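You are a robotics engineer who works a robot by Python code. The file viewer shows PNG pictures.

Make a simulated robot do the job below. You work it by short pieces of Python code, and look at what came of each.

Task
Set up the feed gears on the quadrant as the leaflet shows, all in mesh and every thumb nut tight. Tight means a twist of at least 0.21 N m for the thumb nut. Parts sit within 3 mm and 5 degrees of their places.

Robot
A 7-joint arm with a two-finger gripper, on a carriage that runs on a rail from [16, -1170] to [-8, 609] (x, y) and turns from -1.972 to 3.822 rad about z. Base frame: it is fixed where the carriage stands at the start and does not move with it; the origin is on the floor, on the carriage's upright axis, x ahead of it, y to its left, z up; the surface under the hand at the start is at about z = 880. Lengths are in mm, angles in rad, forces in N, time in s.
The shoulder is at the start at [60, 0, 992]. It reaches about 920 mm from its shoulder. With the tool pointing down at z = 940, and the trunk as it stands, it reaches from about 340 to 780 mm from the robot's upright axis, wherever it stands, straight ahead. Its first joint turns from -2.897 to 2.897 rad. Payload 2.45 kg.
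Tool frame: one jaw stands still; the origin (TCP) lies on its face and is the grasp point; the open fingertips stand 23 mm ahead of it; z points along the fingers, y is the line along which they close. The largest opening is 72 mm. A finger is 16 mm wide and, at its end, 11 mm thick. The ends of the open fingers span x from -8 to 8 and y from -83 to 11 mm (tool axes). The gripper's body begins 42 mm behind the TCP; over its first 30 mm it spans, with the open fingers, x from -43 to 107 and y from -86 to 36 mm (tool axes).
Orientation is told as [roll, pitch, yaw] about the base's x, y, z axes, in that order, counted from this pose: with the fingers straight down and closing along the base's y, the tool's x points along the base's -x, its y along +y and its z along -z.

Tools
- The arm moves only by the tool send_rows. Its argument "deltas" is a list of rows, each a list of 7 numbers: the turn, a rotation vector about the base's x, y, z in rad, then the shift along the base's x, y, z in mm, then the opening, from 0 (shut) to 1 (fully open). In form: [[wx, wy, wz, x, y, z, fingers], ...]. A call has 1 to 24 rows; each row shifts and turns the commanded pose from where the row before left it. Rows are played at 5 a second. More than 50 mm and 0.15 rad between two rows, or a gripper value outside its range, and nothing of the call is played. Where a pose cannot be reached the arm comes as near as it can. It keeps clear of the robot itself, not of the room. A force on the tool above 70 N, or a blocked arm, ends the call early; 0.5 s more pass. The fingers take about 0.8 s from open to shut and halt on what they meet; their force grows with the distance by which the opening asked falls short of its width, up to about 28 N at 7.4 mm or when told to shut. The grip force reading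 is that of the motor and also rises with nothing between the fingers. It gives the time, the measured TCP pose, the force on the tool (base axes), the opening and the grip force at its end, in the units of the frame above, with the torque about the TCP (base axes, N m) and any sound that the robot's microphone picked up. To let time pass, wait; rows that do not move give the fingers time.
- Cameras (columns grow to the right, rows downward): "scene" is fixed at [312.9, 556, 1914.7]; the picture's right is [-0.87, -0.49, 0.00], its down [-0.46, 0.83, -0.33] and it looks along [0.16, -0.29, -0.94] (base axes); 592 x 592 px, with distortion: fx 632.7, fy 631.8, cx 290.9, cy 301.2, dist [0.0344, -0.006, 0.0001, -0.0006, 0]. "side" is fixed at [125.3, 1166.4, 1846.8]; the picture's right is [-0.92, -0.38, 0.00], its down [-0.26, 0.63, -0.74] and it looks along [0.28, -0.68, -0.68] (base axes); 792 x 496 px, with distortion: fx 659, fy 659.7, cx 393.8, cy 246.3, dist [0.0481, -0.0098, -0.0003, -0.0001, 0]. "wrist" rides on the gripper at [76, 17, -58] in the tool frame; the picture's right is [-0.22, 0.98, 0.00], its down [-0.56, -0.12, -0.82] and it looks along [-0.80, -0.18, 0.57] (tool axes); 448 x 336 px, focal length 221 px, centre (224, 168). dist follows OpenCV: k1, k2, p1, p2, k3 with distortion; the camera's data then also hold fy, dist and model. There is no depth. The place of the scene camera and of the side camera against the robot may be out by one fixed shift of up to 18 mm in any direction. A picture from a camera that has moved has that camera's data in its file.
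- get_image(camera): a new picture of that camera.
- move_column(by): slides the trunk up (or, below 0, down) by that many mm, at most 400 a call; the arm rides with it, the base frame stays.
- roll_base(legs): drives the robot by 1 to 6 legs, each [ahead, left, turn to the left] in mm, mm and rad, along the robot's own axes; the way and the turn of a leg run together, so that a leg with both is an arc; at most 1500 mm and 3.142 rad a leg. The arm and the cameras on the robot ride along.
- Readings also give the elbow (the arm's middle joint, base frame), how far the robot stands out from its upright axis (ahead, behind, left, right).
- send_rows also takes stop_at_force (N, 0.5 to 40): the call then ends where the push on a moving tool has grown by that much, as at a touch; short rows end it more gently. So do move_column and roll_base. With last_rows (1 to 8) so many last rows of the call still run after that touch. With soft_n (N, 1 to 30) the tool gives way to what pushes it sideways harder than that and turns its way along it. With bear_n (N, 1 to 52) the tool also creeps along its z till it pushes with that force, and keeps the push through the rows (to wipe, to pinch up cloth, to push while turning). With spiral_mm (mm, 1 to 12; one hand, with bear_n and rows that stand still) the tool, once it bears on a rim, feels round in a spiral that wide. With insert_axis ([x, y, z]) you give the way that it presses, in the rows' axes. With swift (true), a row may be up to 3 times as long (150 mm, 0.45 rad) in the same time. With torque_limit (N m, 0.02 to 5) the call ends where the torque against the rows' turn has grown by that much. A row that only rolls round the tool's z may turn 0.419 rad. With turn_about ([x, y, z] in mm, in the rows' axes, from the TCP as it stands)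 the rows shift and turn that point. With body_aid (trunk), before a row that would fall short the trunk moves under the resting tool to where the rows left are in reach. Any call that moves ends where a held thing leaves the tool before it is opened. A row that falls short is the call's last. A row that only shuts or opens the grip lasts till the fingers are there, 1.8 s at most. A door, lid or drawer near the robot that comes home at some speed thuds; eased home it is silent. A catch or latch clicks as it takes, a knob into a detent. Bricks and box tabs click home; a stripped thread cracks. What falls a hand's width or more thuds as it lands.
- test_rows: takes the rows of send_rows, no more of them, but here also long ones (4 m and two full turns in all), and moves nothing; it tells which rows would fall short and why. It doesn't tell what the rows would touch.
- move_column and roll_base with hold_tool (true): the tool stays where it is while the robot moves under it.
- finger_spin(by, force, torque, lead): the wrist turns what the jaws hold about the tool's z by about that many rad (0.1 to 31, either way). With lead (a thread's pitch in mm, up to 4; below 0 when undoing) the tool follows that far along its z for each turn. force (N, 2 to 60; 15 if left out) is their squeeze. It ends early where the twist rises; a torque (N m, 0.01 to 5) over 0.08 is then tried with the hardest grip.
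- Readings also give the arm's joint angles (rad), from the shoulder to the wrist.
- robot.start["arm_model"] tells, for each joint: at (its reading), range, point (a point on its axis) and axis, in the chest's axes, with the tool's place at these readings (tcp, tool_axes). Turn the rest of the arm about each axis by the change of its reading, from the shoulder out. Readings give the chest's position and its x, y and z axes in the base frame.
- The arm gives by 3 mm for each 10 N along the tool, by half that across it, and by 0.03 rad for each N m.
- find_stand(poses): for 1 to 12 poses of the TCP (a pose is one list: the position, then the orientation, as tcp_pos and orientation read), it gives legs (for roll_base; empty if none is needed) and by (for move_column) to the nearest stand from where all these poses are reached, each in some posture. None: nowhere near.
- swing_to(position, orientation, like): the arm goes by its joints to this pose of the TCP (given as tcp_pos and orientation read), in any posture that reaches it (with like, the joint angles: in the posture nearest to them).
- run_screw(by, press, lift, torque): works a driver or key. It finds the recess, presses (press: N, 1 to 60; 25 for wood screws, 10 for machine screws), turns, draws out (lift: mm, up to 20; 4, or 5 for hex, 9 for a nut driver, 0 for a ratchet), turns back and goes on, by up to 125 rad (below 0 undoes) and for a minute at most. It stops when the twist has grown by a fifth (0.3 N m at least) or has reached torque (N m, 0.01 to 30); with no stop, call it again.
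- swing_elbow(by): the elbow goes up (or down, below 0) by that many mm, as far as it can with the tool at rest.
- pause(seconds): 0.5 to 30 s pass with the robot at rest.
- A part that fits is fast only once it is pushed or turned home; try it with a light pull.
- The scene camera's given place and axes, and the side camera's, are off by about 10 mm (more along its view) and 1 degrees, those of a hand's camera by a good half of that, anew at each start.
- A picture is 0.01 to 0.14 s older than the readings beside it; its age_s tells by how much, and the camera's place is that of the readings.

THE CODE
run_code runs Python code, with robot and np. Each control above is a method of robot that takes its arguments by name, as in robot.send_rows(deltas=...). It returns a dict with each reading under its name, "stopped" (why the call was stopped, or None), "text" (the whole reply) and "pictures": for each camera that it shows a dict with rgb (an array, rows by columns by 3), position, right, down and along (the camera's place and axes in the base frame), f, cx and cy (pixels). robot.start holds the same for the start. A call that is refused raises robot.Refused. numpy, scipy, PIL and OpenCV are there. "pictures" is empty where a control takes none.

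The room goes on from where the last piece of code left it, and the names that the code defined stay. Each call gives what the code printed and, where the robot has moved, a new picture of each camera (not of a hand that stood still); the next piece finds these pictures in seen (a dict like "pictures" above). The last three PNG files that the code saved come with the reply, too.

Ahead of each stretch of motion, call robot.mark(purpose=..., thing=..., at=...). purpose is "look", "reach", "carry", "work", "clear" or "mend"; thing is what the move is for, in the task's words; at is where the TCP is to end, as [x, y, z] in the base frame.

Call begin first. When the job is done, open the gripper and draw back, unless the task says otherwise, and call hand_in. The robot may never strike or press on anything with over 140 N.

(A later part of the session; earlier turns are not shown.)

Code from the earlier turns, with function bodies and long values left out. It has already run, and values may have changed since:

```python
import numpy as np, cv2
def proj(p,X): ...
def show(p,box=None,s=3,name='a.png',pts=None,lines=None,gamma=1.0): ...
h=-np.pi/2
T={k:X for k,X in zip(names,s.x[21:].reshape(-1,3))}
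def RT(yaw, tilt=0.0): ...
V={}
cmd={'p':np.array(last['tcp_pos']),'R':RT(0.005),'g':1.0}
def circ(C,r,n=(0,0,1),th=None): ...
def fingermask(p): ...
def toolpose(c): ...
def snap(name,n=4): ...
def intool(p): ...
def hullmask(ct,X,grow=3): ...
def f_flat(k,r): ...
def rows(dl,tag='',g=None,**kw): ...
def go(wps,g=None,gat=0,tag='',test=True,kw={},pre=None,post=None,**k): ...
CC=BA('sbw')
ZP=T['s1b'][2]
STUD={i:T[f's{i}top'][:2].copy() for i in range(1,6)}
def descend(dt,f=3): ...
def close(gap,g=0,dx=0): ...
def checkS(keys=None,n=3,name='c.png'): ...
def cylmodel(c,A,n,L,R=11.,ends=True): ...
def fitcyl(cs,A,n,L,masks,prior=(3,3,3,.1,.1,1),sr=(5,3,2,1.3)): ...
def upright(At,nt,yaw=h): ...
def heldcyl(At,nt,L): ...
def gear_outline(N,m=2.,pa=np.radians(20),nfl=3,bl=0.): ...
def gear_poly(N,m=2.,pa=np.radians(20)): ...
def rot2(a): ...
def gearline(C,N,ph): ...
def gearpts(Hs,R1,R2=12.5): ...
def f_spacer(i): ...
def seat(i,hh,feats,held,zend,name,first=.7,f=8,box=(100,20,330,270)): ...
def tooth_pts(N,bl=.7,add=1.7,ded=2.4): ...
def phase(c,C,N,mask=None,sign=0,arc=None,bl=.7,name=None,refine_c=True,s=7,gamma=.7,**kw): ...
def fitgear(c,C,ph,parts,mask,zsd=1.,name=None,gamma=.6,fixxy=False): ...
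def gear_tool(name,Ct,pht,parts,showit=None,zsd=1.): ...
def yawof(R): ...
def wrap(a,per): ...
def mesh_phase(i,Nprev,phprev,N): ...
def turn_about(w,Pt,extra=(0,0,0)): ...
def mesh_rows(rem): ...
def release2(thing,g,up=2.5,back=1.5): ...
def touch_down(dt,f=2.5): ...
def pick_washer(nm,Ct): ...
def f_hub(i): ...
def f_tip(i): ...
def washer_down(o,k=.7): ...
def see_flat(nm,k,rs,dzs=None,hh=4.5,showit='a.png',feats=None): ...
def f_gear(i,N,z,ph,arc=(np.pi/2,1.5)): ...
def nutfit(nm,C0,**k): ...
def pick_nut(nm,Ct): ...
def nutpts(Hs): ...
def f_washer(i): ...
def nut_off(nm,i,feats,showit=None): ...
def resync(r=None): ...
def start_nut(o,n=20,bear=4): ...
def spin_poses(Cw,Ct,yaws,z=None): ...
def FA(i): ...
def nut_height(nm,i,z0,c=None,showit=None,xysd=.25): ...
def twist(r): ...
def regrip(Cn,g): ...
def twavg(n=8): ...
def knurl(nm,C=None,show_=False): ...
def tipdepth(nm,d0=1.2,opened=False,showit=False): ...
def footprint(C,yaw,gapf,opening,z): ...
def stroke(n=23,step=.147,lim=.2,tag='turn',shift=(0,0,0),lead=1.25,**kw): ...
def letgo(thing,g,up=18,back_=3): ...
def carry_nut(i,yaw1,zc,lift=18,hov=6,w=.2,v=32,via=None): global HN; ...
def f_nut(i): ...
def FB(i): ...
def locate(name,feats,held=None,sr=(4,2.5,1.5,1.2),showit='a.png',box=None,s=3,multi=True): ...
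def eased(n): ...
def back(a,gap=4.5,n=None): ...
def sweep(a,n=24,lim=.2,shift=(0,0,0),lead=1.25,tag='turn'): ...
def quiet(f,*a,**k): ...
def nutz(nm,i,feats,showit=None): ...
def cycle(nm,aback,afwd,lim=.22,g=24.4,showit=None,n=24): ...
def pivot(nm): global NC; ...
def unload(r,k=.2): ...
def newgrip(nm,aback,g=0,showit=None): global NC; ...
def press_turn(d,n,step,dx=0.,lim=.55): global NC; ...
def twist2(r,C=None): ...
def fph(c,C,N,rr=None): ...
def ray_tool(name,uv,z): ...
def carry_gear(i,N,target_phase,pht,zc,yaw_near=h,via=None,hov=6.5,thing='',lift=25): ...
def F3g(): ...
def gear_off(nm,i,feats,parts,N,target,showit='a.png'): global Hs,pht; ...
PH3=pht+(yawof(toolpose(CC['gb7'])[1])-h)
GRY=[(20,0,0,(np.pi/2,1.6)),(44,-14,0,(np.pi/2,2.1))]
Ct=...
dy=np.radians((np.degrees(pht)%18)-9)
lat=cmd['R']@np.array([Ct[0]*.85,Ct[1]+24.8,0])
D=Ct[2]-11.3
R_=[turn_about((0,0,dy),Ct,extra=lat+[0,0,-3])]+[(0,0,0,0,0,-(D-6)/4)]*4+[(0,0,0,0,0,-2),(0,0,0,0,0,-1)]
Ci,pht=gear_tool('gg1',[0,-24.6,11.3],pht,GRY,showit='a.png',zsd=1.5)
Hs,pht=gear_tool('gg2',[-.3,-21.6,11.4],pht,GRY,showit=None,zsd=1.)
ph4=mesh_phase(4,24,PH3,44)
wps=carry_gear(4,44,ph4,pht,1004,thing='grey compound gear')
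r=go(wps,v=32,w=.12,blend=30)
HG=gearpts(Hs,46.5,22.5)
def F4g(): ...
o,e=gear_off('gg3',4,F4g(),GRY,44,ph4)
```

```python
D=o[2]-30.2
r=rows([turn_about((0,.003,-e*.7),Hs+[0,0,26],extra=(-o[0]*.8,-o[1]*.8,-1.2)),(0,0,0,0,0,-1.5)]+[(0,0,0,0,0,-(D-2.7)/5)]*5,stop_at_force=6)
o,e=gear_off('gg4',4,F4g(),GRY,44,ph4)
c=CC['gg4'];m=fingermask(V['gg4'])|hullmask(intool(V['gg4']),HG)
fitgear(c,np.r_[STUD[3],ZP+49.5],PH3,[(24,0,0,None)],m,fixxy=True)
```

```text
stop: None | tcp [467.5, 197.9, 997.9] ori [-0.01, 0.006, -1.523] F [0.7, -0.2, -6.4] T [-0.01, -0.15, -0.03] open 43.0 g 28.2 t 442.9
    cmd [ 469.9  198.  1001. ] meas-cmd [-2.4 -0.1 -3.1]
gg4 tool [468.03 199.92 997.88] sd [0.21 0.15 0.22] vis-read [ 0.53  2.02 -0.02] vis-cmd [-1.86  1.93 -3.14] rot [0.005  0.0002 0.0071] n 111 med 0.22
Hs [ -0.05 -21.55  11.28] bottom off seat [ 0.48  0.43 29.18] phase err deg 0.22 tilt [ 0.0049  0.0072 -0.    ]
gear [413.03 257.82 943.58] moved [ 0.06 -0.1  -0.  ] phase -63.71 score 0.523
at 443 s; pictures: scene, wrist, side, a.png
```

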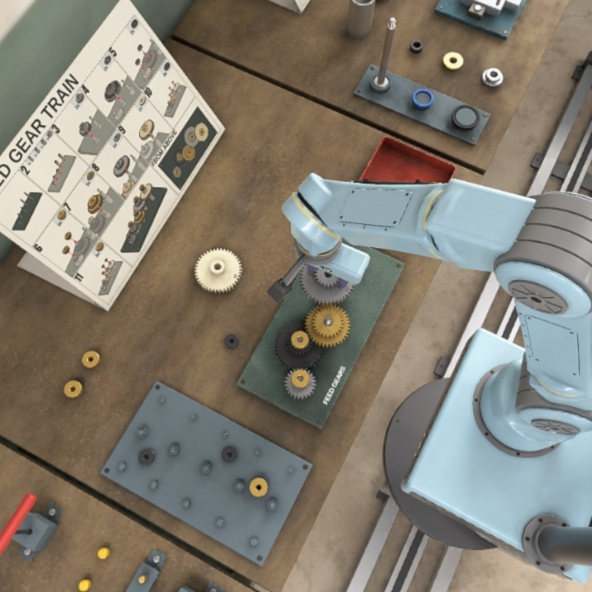

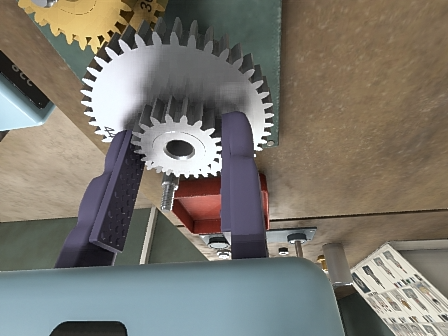

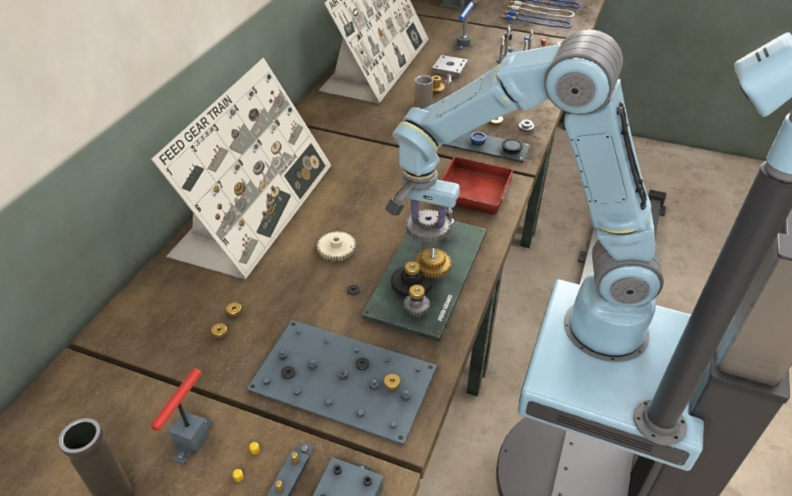

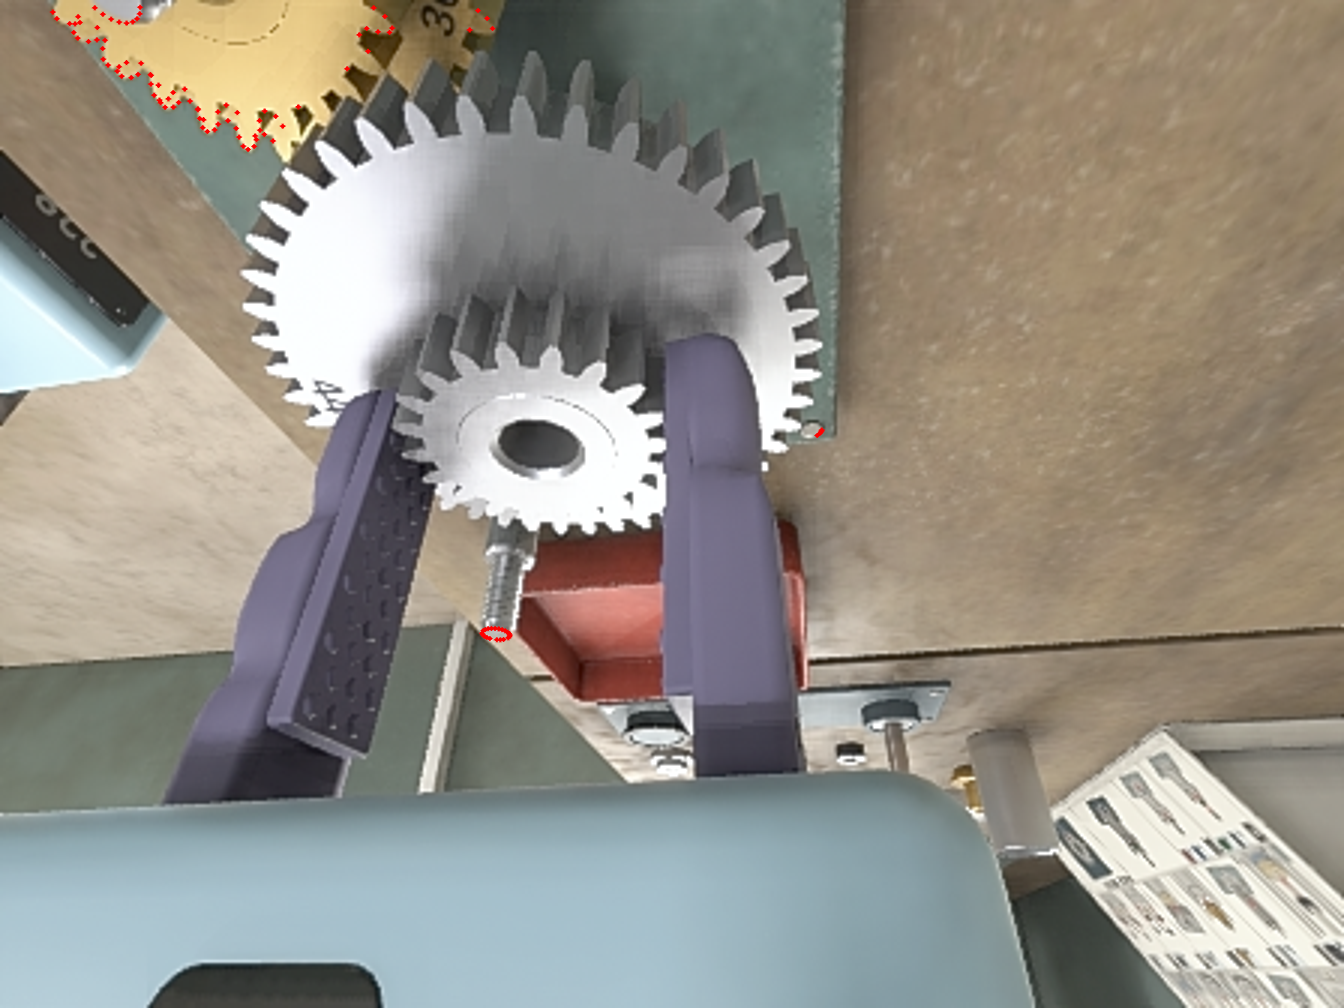

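```python
PH3=np.radians(-63.65); ph4=mesh_phase(4,24,PH3,44)
R_=mesh_rows(o[2]); R_[0]=(-o[0]*.9,-o[1]*1.0,R_[0][2])
r=rows(R_,stop_at_force=10)
o,e=gear_off('gg5',4,F4g()+f_tip(4),GRY,44,ph4,showit='a.png')
```

```text
stop: None | tcp [469.2, 197.4, 968.7] ori [-0.01, 0.004, -1.523] F [0.8, -1.8, -0.6] T [-0.05, -0.12, 0.01] open 43.0 g 27.9 t 446.6
    cmd [469.5 197.6 969. ] meas-cmd [-0.3 -0.2 -0.3]
gg5 tool [467.86 199.6  969.11] sd [0.14 0.1  0.13] vis-read [-1.34  2.2   0.41] vis-cmd [-1.6   2.04  0.06] rot [ 0.0021 -0.0005  0.0073] n 203 med 0.21
Hs [ -0.05 -21.55  11.28] bottom off seat [ 0.33 -0.    0.38] phase err deg 0.11 tilt [ 0.0021  0.0065 -0.    ]
at 447 s; pictures: scene, wrist, side, a.png
```

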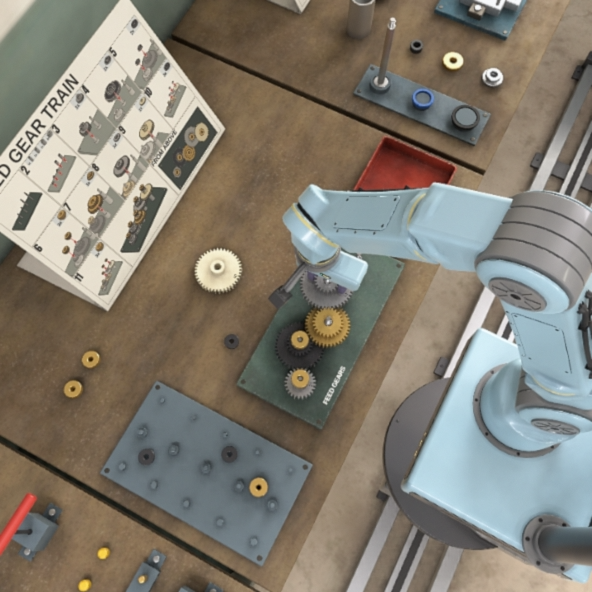

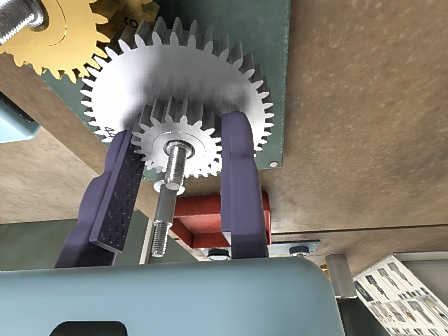

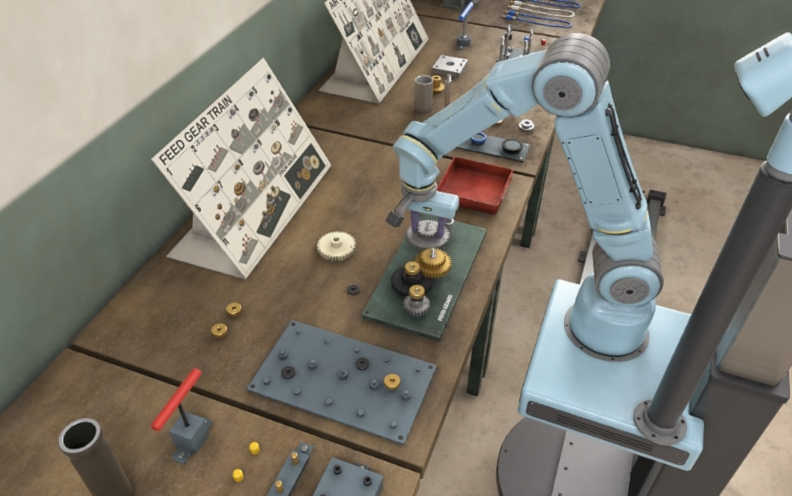

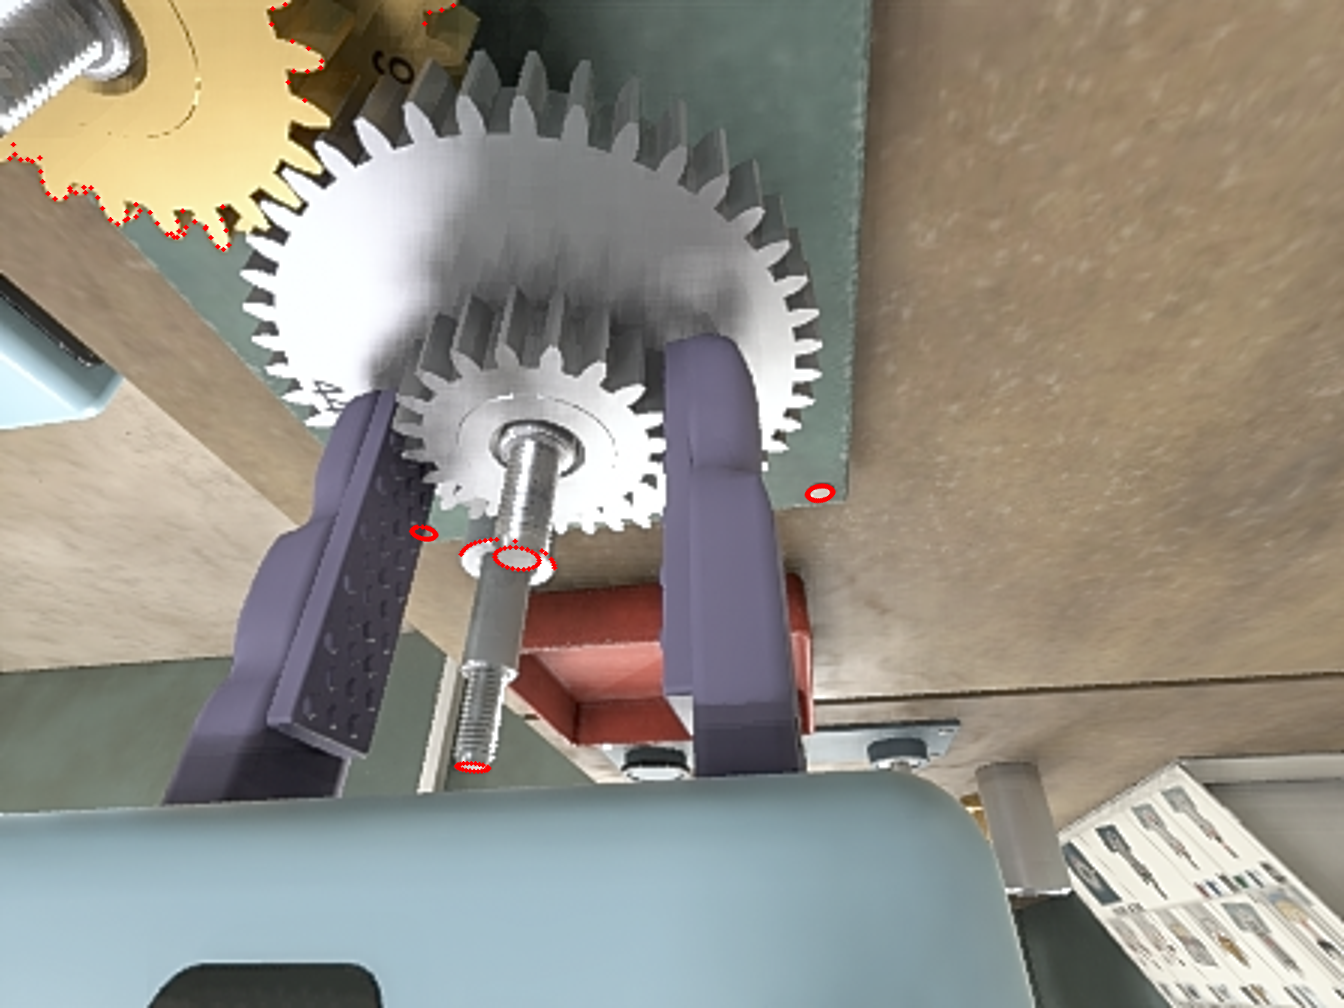

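```python
PH4=pht+(yawof(toolpose(CC['gg5'])[1])-h);print('grey phase',np.degrees(PH4))
Sn,Dn=checkS(['gwhite','wA'])
Cw=T['gwhite'].copy();phw=np.radians(fph(Sn,Cw-[0,0,14],40)[0]);print(Cw,np.degrees(phw))
r=letgo('grey compound gear',51,up=26,back_=2.5)
R=RT(h);P=Cw+R[:,1]*15.0+[0,0,11.5+27]+[1.5,0,1.5]
robot.mark(purpose='reach',thing='white gear',at=(P-[0,0,27]).round(1).tolist())
p0=cmd['p'].copy()
r=go([(p0+[2,0,24],None),(np.r_[p0[:2]*.45+P[:2]*.55,1016],R),(np.r_[P[:2],P[2]+30],R),(P,R)],g=38,gat=4,v=36,blend=26)
snap('gw0'); show(V['gw0'],box=(80,0,300,190),s=5,name='b.png',gamma=.8)
```

```text
grey phase -6.336474667570008
{'gwhite': [0.99, 1.0], 'wA': [0.99, 0.99]}
[634.61176242 248.11225669 904.58432097] 5.539992308667556
 stop: None | tcp [471.3, 197.2, 993.2] ori [-0.01, 0.006, -1.523] F [0.4, -0.1, -0.9] T [-0.02, 0.03, 0.0] open 50.9 g 0.1 t 448.5
    cmd [472.  197.7 995. ] meas-cmd [-0.7 -0.5 -1.8]
 stop: None | tcp [651.7, 248.3, 942.5] ori [0.004, 0.005, -1.565] F [-0.1, -0.2, 0.3] T [-0.01, 0.0, 0.01] open 37.6 g 0.0 t 450.8
    cmd [651.1 248.1 944.6] meas-cmd [ 0.6  0.2 -2.1]
    q [-0.218, 0.75, -0.239, 1.396, -0.129, 1.192, 1.18] trunk [-474.0, 116.0]
at 451 s; pictures: scene, wrist, side, b.png
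```

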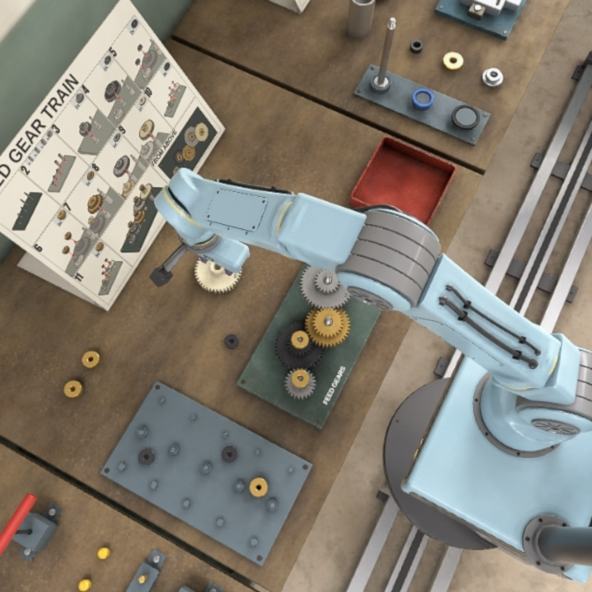

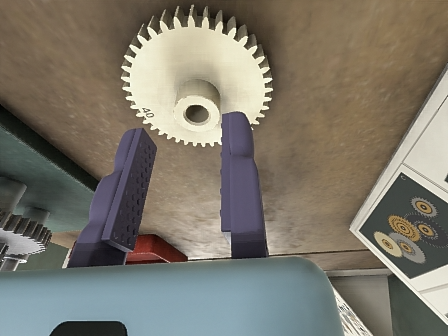

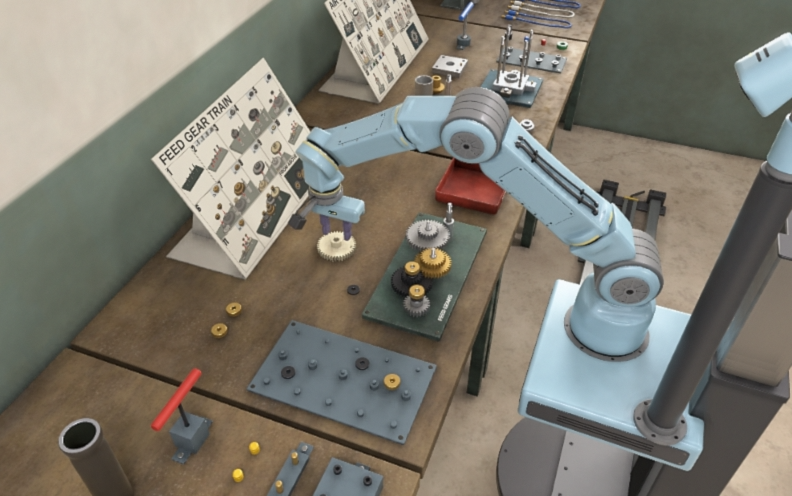

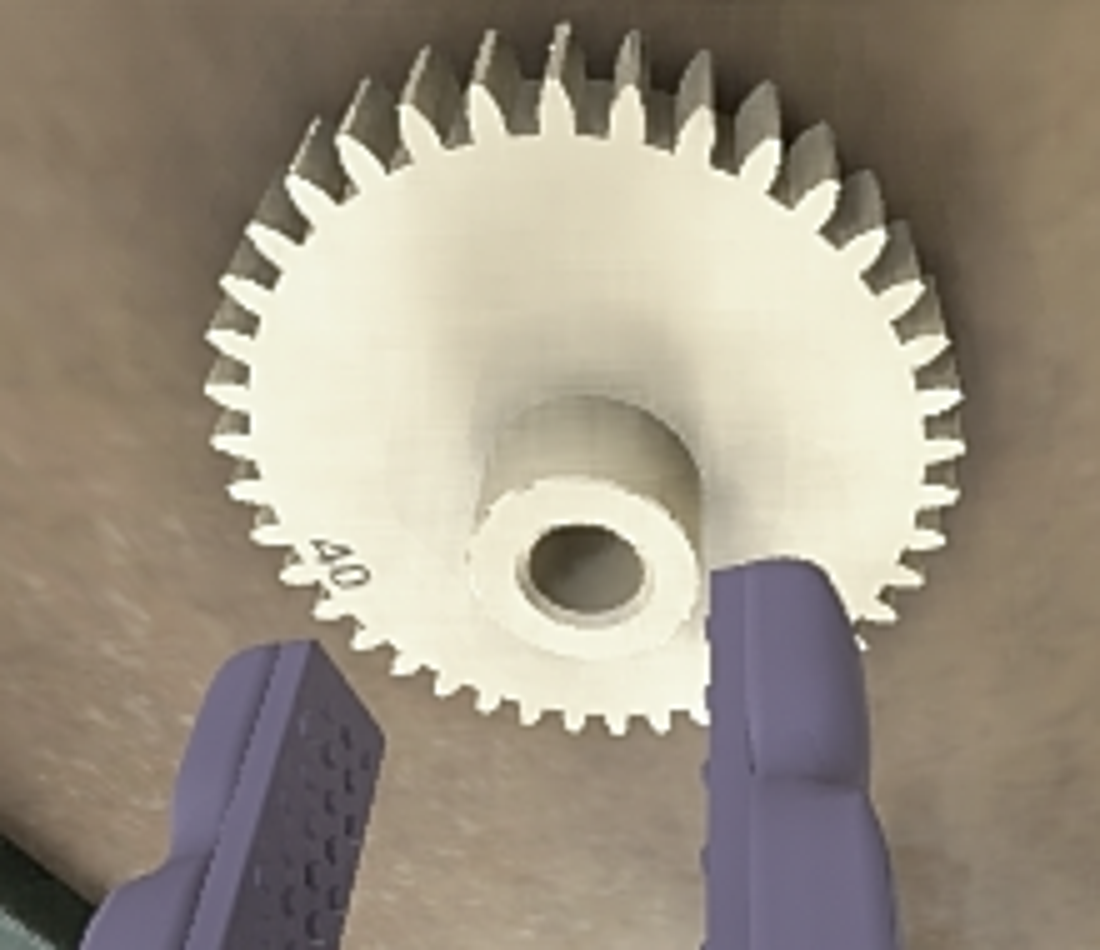

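```python
WHT=[(40,-14,0,None)]
Ct,pht=gear_tool('gw0',ray_tool('gw0',np.array([196.8,113.8]),36.5),phw-(yawof(cmd['R'])-h),WHT,zsd=3.,showit='a.png')
ct=intool(V['gw0']);show(ct,box=(160,60,240,140),s=10,lines=[proj(ct,circ(Ct,12.4)),proj(ct,circ(Ct,6.2)),proj(ct,circ(Ct+[0,0,14],12.4))],name='b.png')
```

```text
gear [-15.22  -1.74 -35.71] moved [-0.09 -0.1   0.79] phase 5.16 score 0.762
  in tool [ -1.74 -15.22  35.71]
at 451 s; pictures: a.png, b.png
```

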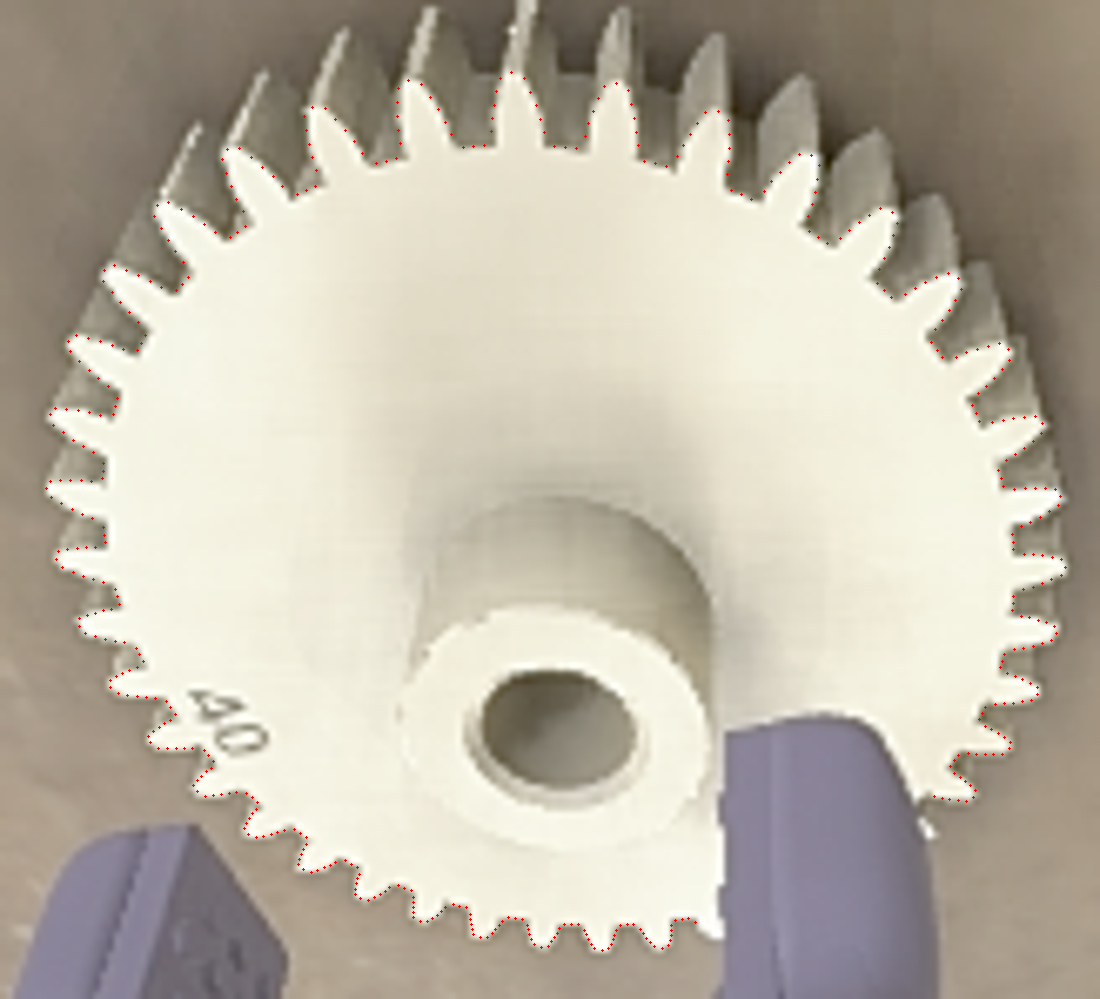

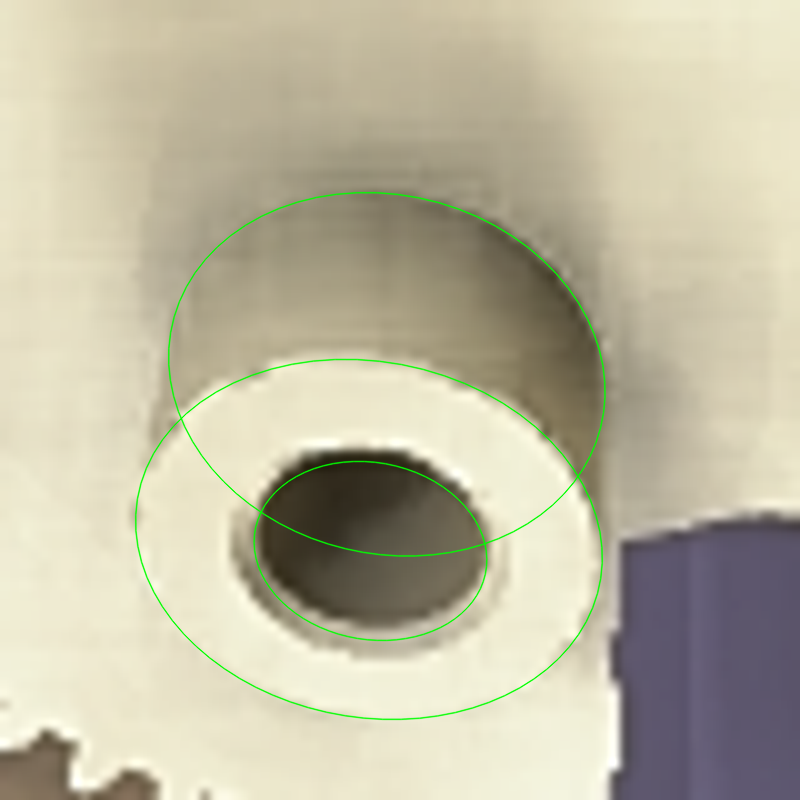

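```python
r=descend((Ct[0]*.7,Ct[1]+15.0,Ct[2]-11.4)); assert not r['stopped']
snap('gw1'); Ci,pht=gear_tool('gw1',[0,-15,11.4],pht,WHT,showit=None,zsd=1.5)
assert abs(Ci[0])<2.5 and -18.5<Ci[1]<-12.4 and 9.5<Ci[2]<13.5
r=close(-Ci[1]-12.4,dx=Ci[0]*.7); assert 22<r['opening']<26
snap('gw2',6); Hs,pht=gear_tool('gw2',[0,-12.2,Ci[2]],pht,WHT,showit='b.png',zsd=1.)
ph5=mesh_phase(5,20,PH4,40);print(np.degrees(ph5)%9)
wps=carry_gear(5,40,ph5,pht,1012,thing='white gear')
for p,R in wps: print(p.round(1))
go(wps,v=32,w=.12,blend=30,test='only')
```

```text
stop: None | tcp [649.7, 248.9, 918.9] ori [0.004, 0.005, -1.565] F [0.8, -1.0, -0.3] T [0.01, 0.0, 0.0] open 37.6 g 0.1 t 452.6
    cmd [650.9 246.9 920.3] meas-cmd [-1.2  2.  -1.4]
gear [-13.5   -0.44 -11.4 ] moved [ 1.5  -0.44  0.  ] phase 5.17 score 0.722
  in tool [ -0.44 -13.5   11.4 ]
 stop: None | tcp [648.6, 247.2, 918.1] ori [0.004, 0.005, -1.565] F [0.4, -0.3, 0.2] T [-0.04, -0.03, 0.03] open 24.0 g 28.6 t 453.3
    ['mean force: [0.16, 0.06, 0.14]']
    cmd [649.8 246.6 920.3] meas-cmd [-1.2  0.6 -2.2]
gear [-12.22  -0.31 -11.06] moved [-0.02 -0.31  0.34] phase 5.22 score 0.724
  in tool [ -0.31 -12.22  11.06]
3.1899375843701705
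yaw -1.6063
[649.8 246.6 945.3]
[ 584.2  215.8 1049. ]
[ 431.2  144.3 1059.2]
[ 431.2  144.3 1035.2]
12 every row is in reach
at 453 s; pictures: scene, wrist, side, b.png
```

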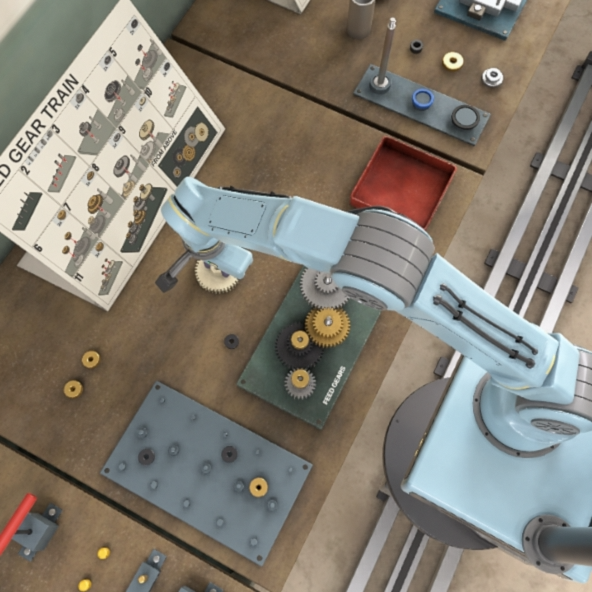

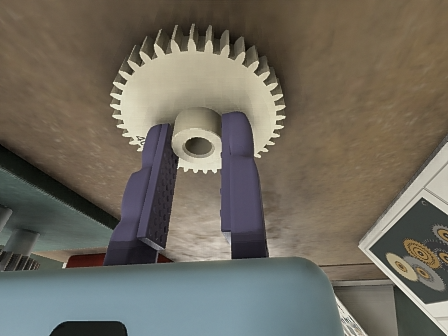

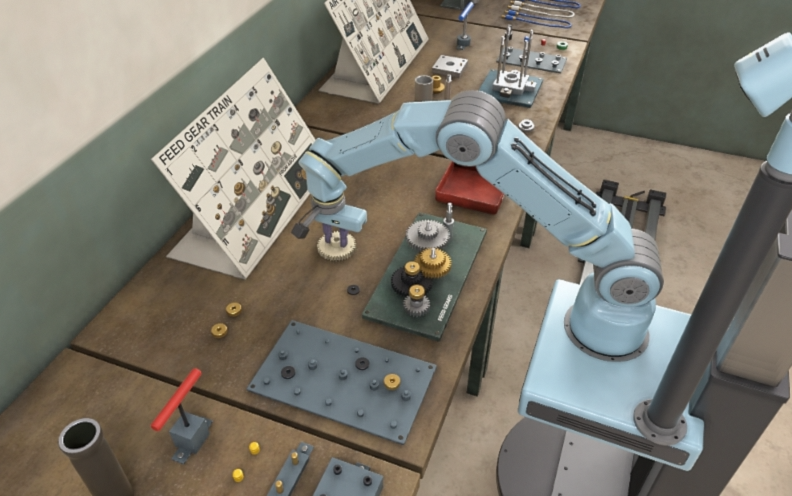

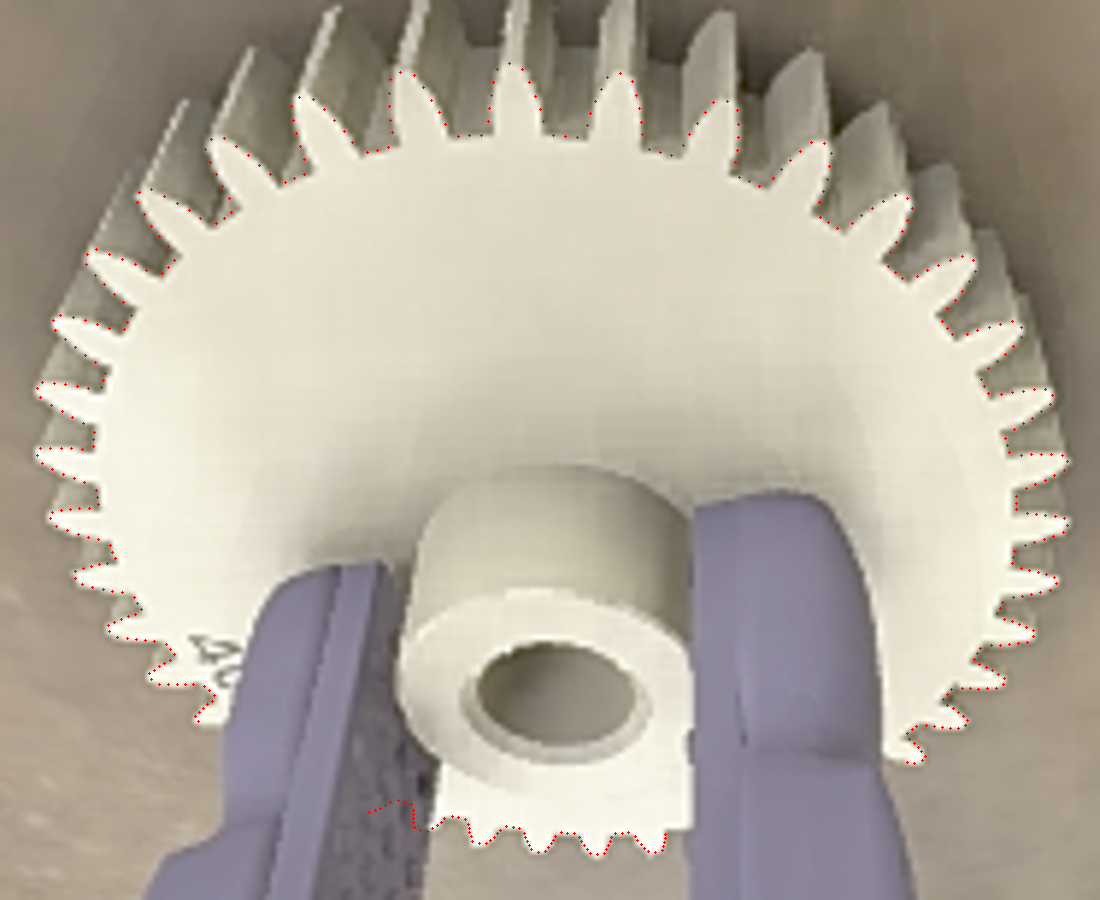

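```python
r=go(wps,v=32,w=.12,blend=30)
HG=gearpts(Hs,42.5,12.8)
def F5g():
    return f_tip(4)+f_gear(4,20,ZP+63.5,PH4,(0,3.2))+f_gear(4,44,ZP+49.5,PH4,(0,3.2))+[f_flat('q3',4.1),f_flat('q4',4.1)]
o,e=gear_off('gw3',5,F5g(),WHT,40,ph5)
```

```text
stop: None | tcp [429.9, 144.2, 1036.7] ori [-0.004, 0.007, -1.605] F [-0.6, -0.7, 0.0] T [-0.01, -0.01, 0.02] open 24.0 g 28.0 t 456.2
    cmd [ 431.2  144.3 1035.2] meas-cmd [-1.3 -0.1  1.5]
    q [-0.168, 0.159, -0.356, 2.087, -0.209, 1.068, 1.089] trunk [-474.0, 116.0]
gw3 tool [ 427.93  145.43 1035.28] sd [0.21 0.22 0.39] vis-read [-1.97  1.23 -1.42] vis-cmd [-3.3   1.13  0.1 ] rot [ 0.0073 -0.0022 -0.0004] n 89 med 0.25
Hs [ -0.38 -12.17  11.09] bottom off seat [-2.78  0.73 52.64] phase err deg 0.0 tilt [ 0.0073  0.0018 -0.    ]
at 456 s; pictures: scene, wrist, side, a.png
```

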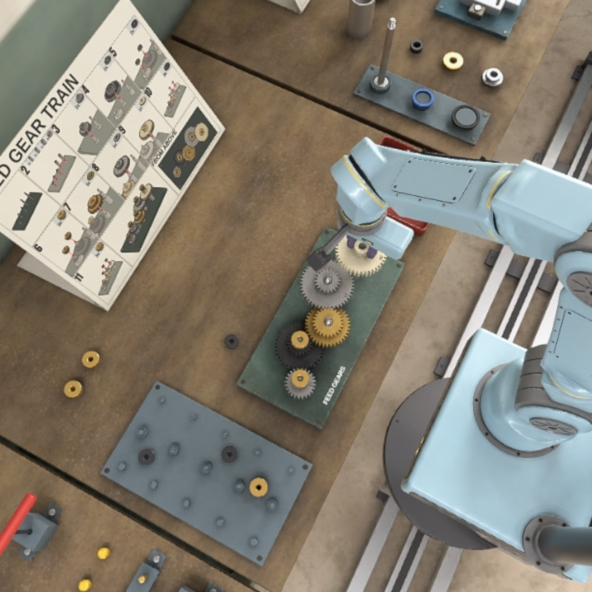

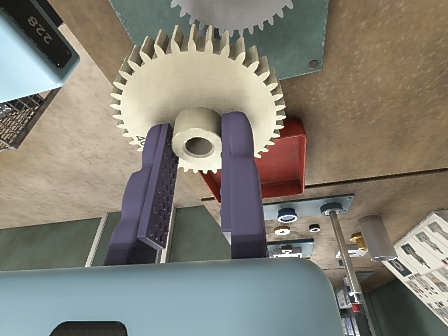

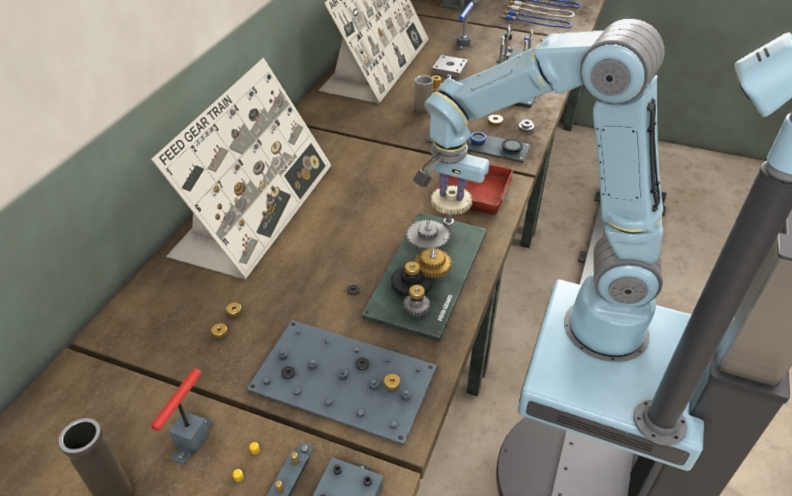

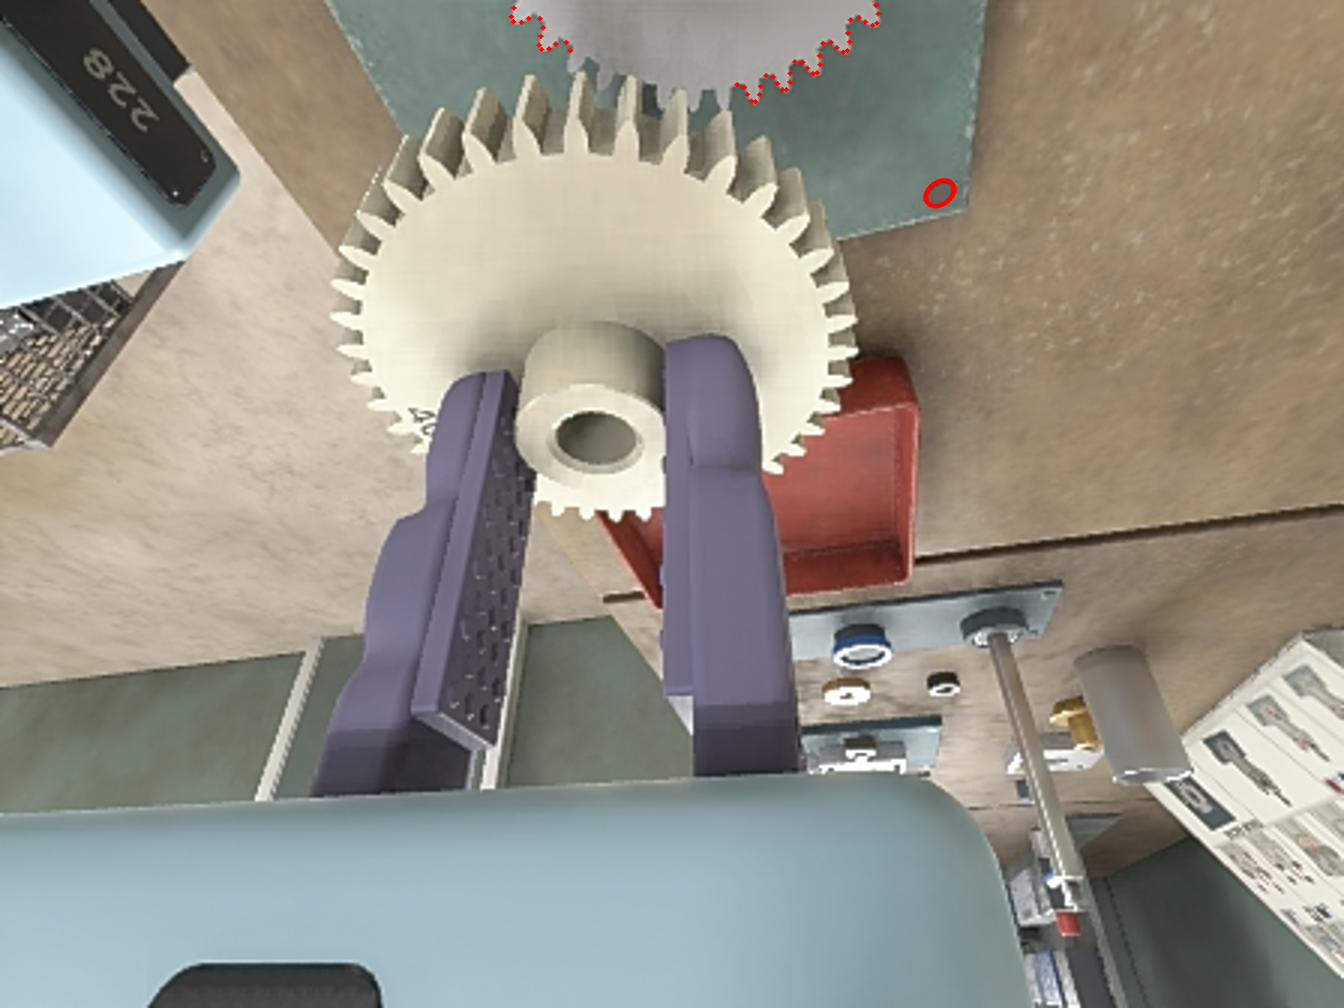

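```python
D=o[2]-30.2
r=rows([turn_about((-.003,0,0),Hs+[0,0,26],extra=(-o[0]*.8,-o[1]*.8,-1.5)),(0,0,0,0,0,-2.5)]+[(0,0,0,0,0,-(D-4)/5)]*5,stop_at_force=5)
o,e=gear_off('gw4',5,F5g(),WHT,40,ph5)
c=CC['gw4'];m=fingermask(V['gw4'])|hullmask(intool(V['gw4']),HG)
_,p4=fitgear(c,np.r_[STUD[4],ZP+63.5],PH4,[(44,-14,0,None)],m,fixxy=True)
```

```text
stop: None | tcp [430.4, 144.2, 1010.5] ori [-0.004, 0.007, -1.605] F [0.1, 0.2, -0.8] T [-0.03, -0.03, 0.02] open 24.0 g 27.9 t 457.9
    cmd [ 433.4  143.8 1012.8] meas-cmd [-3.   0.4 -2.3]
gw4 tool [ 430.51  145.46 1010.  ] sd [0.15 0.15 0.3 ] vis-read [ 0.11  1.26 -0.5 ] vis-cmd [-2.94  1.64 -2.75] rot [ 0.009  -0.0009  0.0026] n 120 med 0.24
Hs [ -0.36 -12.17  11.07] bottom off seat [-0.24  0.7  27.39] phase err deg 0.17 tilt [ 0.006   0.0031 -0.    ]
gear [445.79 198.65 957.91] moved [0.03 0.01 0.33] phase -6.35 score 0.668
at 458 s; pictures: scene, wrist, side, a.png
```

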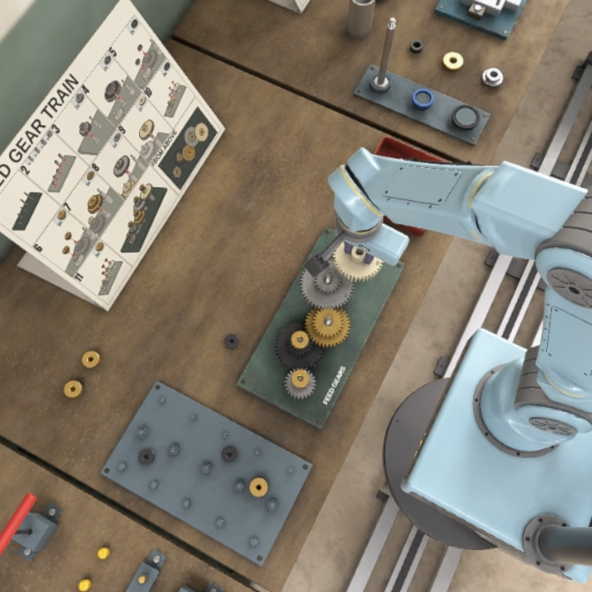

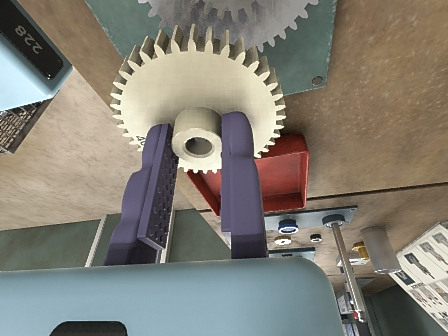

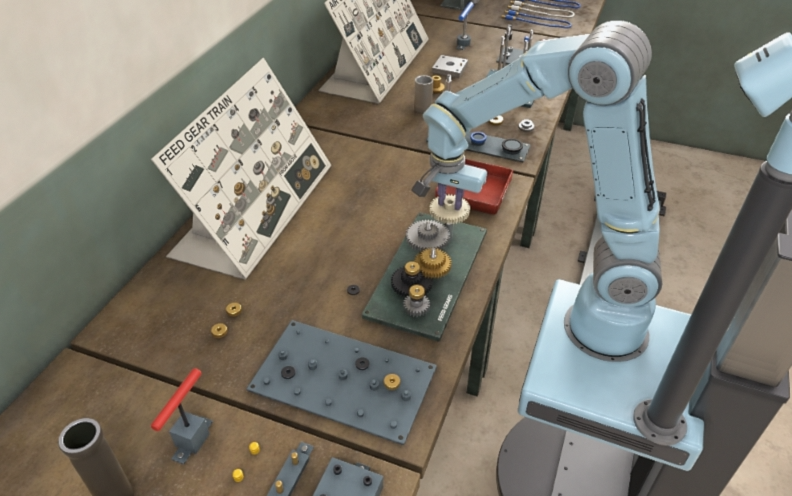

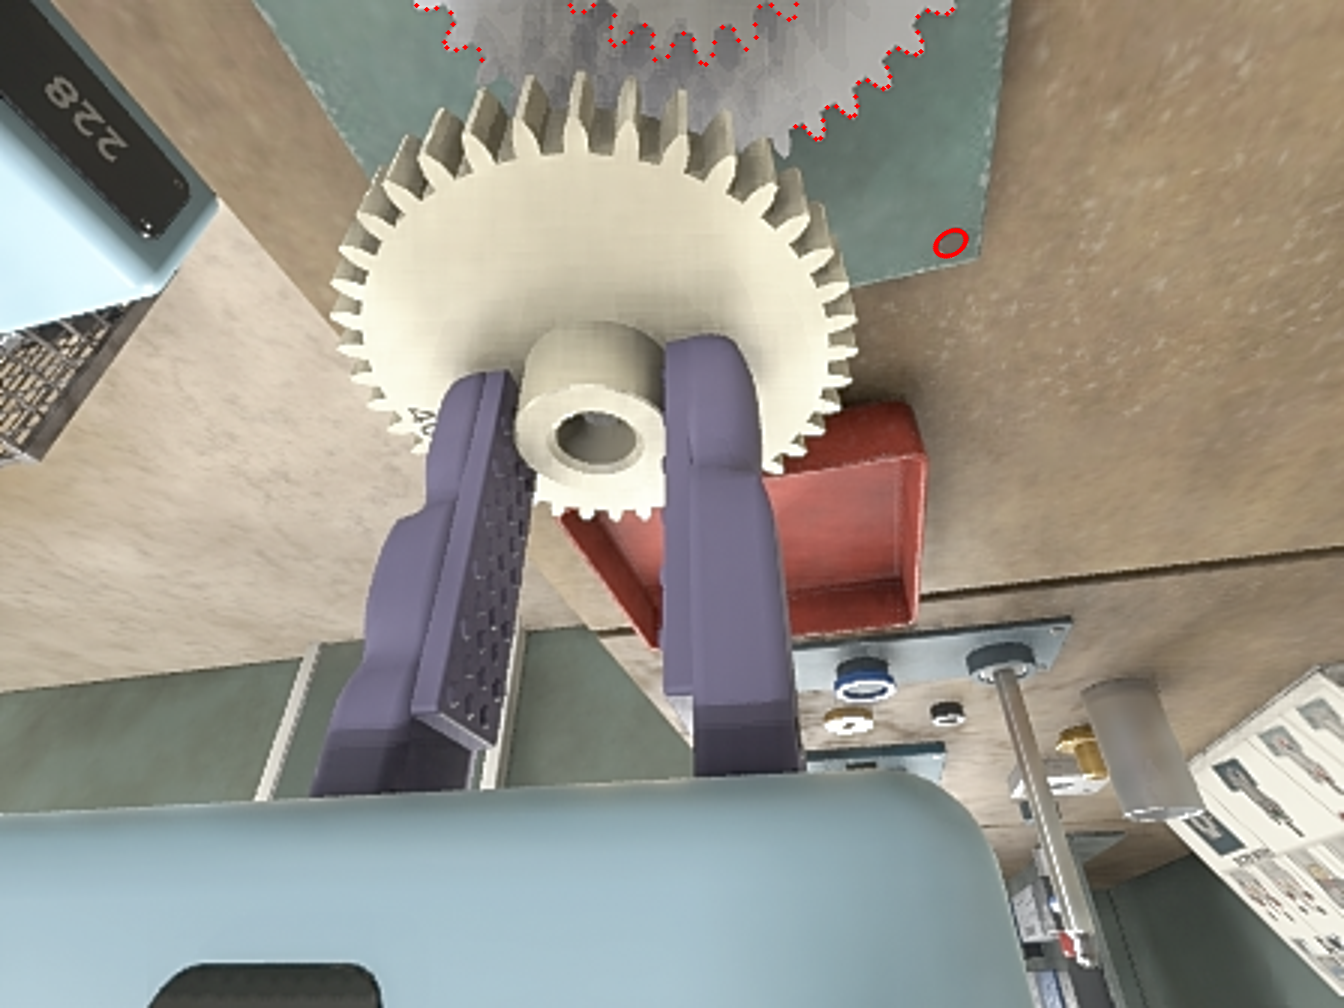

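```python
R_=[turn_about((-.002,0,-e*.6),Hs+[0,0,26],extra=(-o[0]*.6,-o[1]*.9,0))]+[(0,0,0,*d) for d in mesh_rows(o[2])]
r=rows(R_,stop_at_force=8)
o,e=gear_off('gw5',5,F5g()+f_tip(5),WHT,40,ph5,showit='a.png')
```

```text
stop: None | tcp [431.8, 145.3, 983.5] ori [0.001, 0.001, -1.604] F [-1.9, 0.0, 6.3] T [0.03, 0.04, 0.0] open 24.0 g 28.1 t 461.7
    cmd [433.6 143.2 982.6] meas-cmd [-1.8  2.1  0.9]
gw5 tool [430.85 145.03 983.01] sd [0.11 0.1  0.11] vis-read [-0.95 -0.27 -0.49] vis-cmd [-2.74  1.8   0.45] rot [ 0.0053 -0.0067  0.0032] n 149 med 0.26
Hs [ -0.33 -12.17  11.05] bottom off seat [0.31 0.12 0.34] phase err deg 0.1 tilt [ 0.0004 -0.0027  0.    ]
at 462 s; pictures: scene, wrist, side, a.png
```

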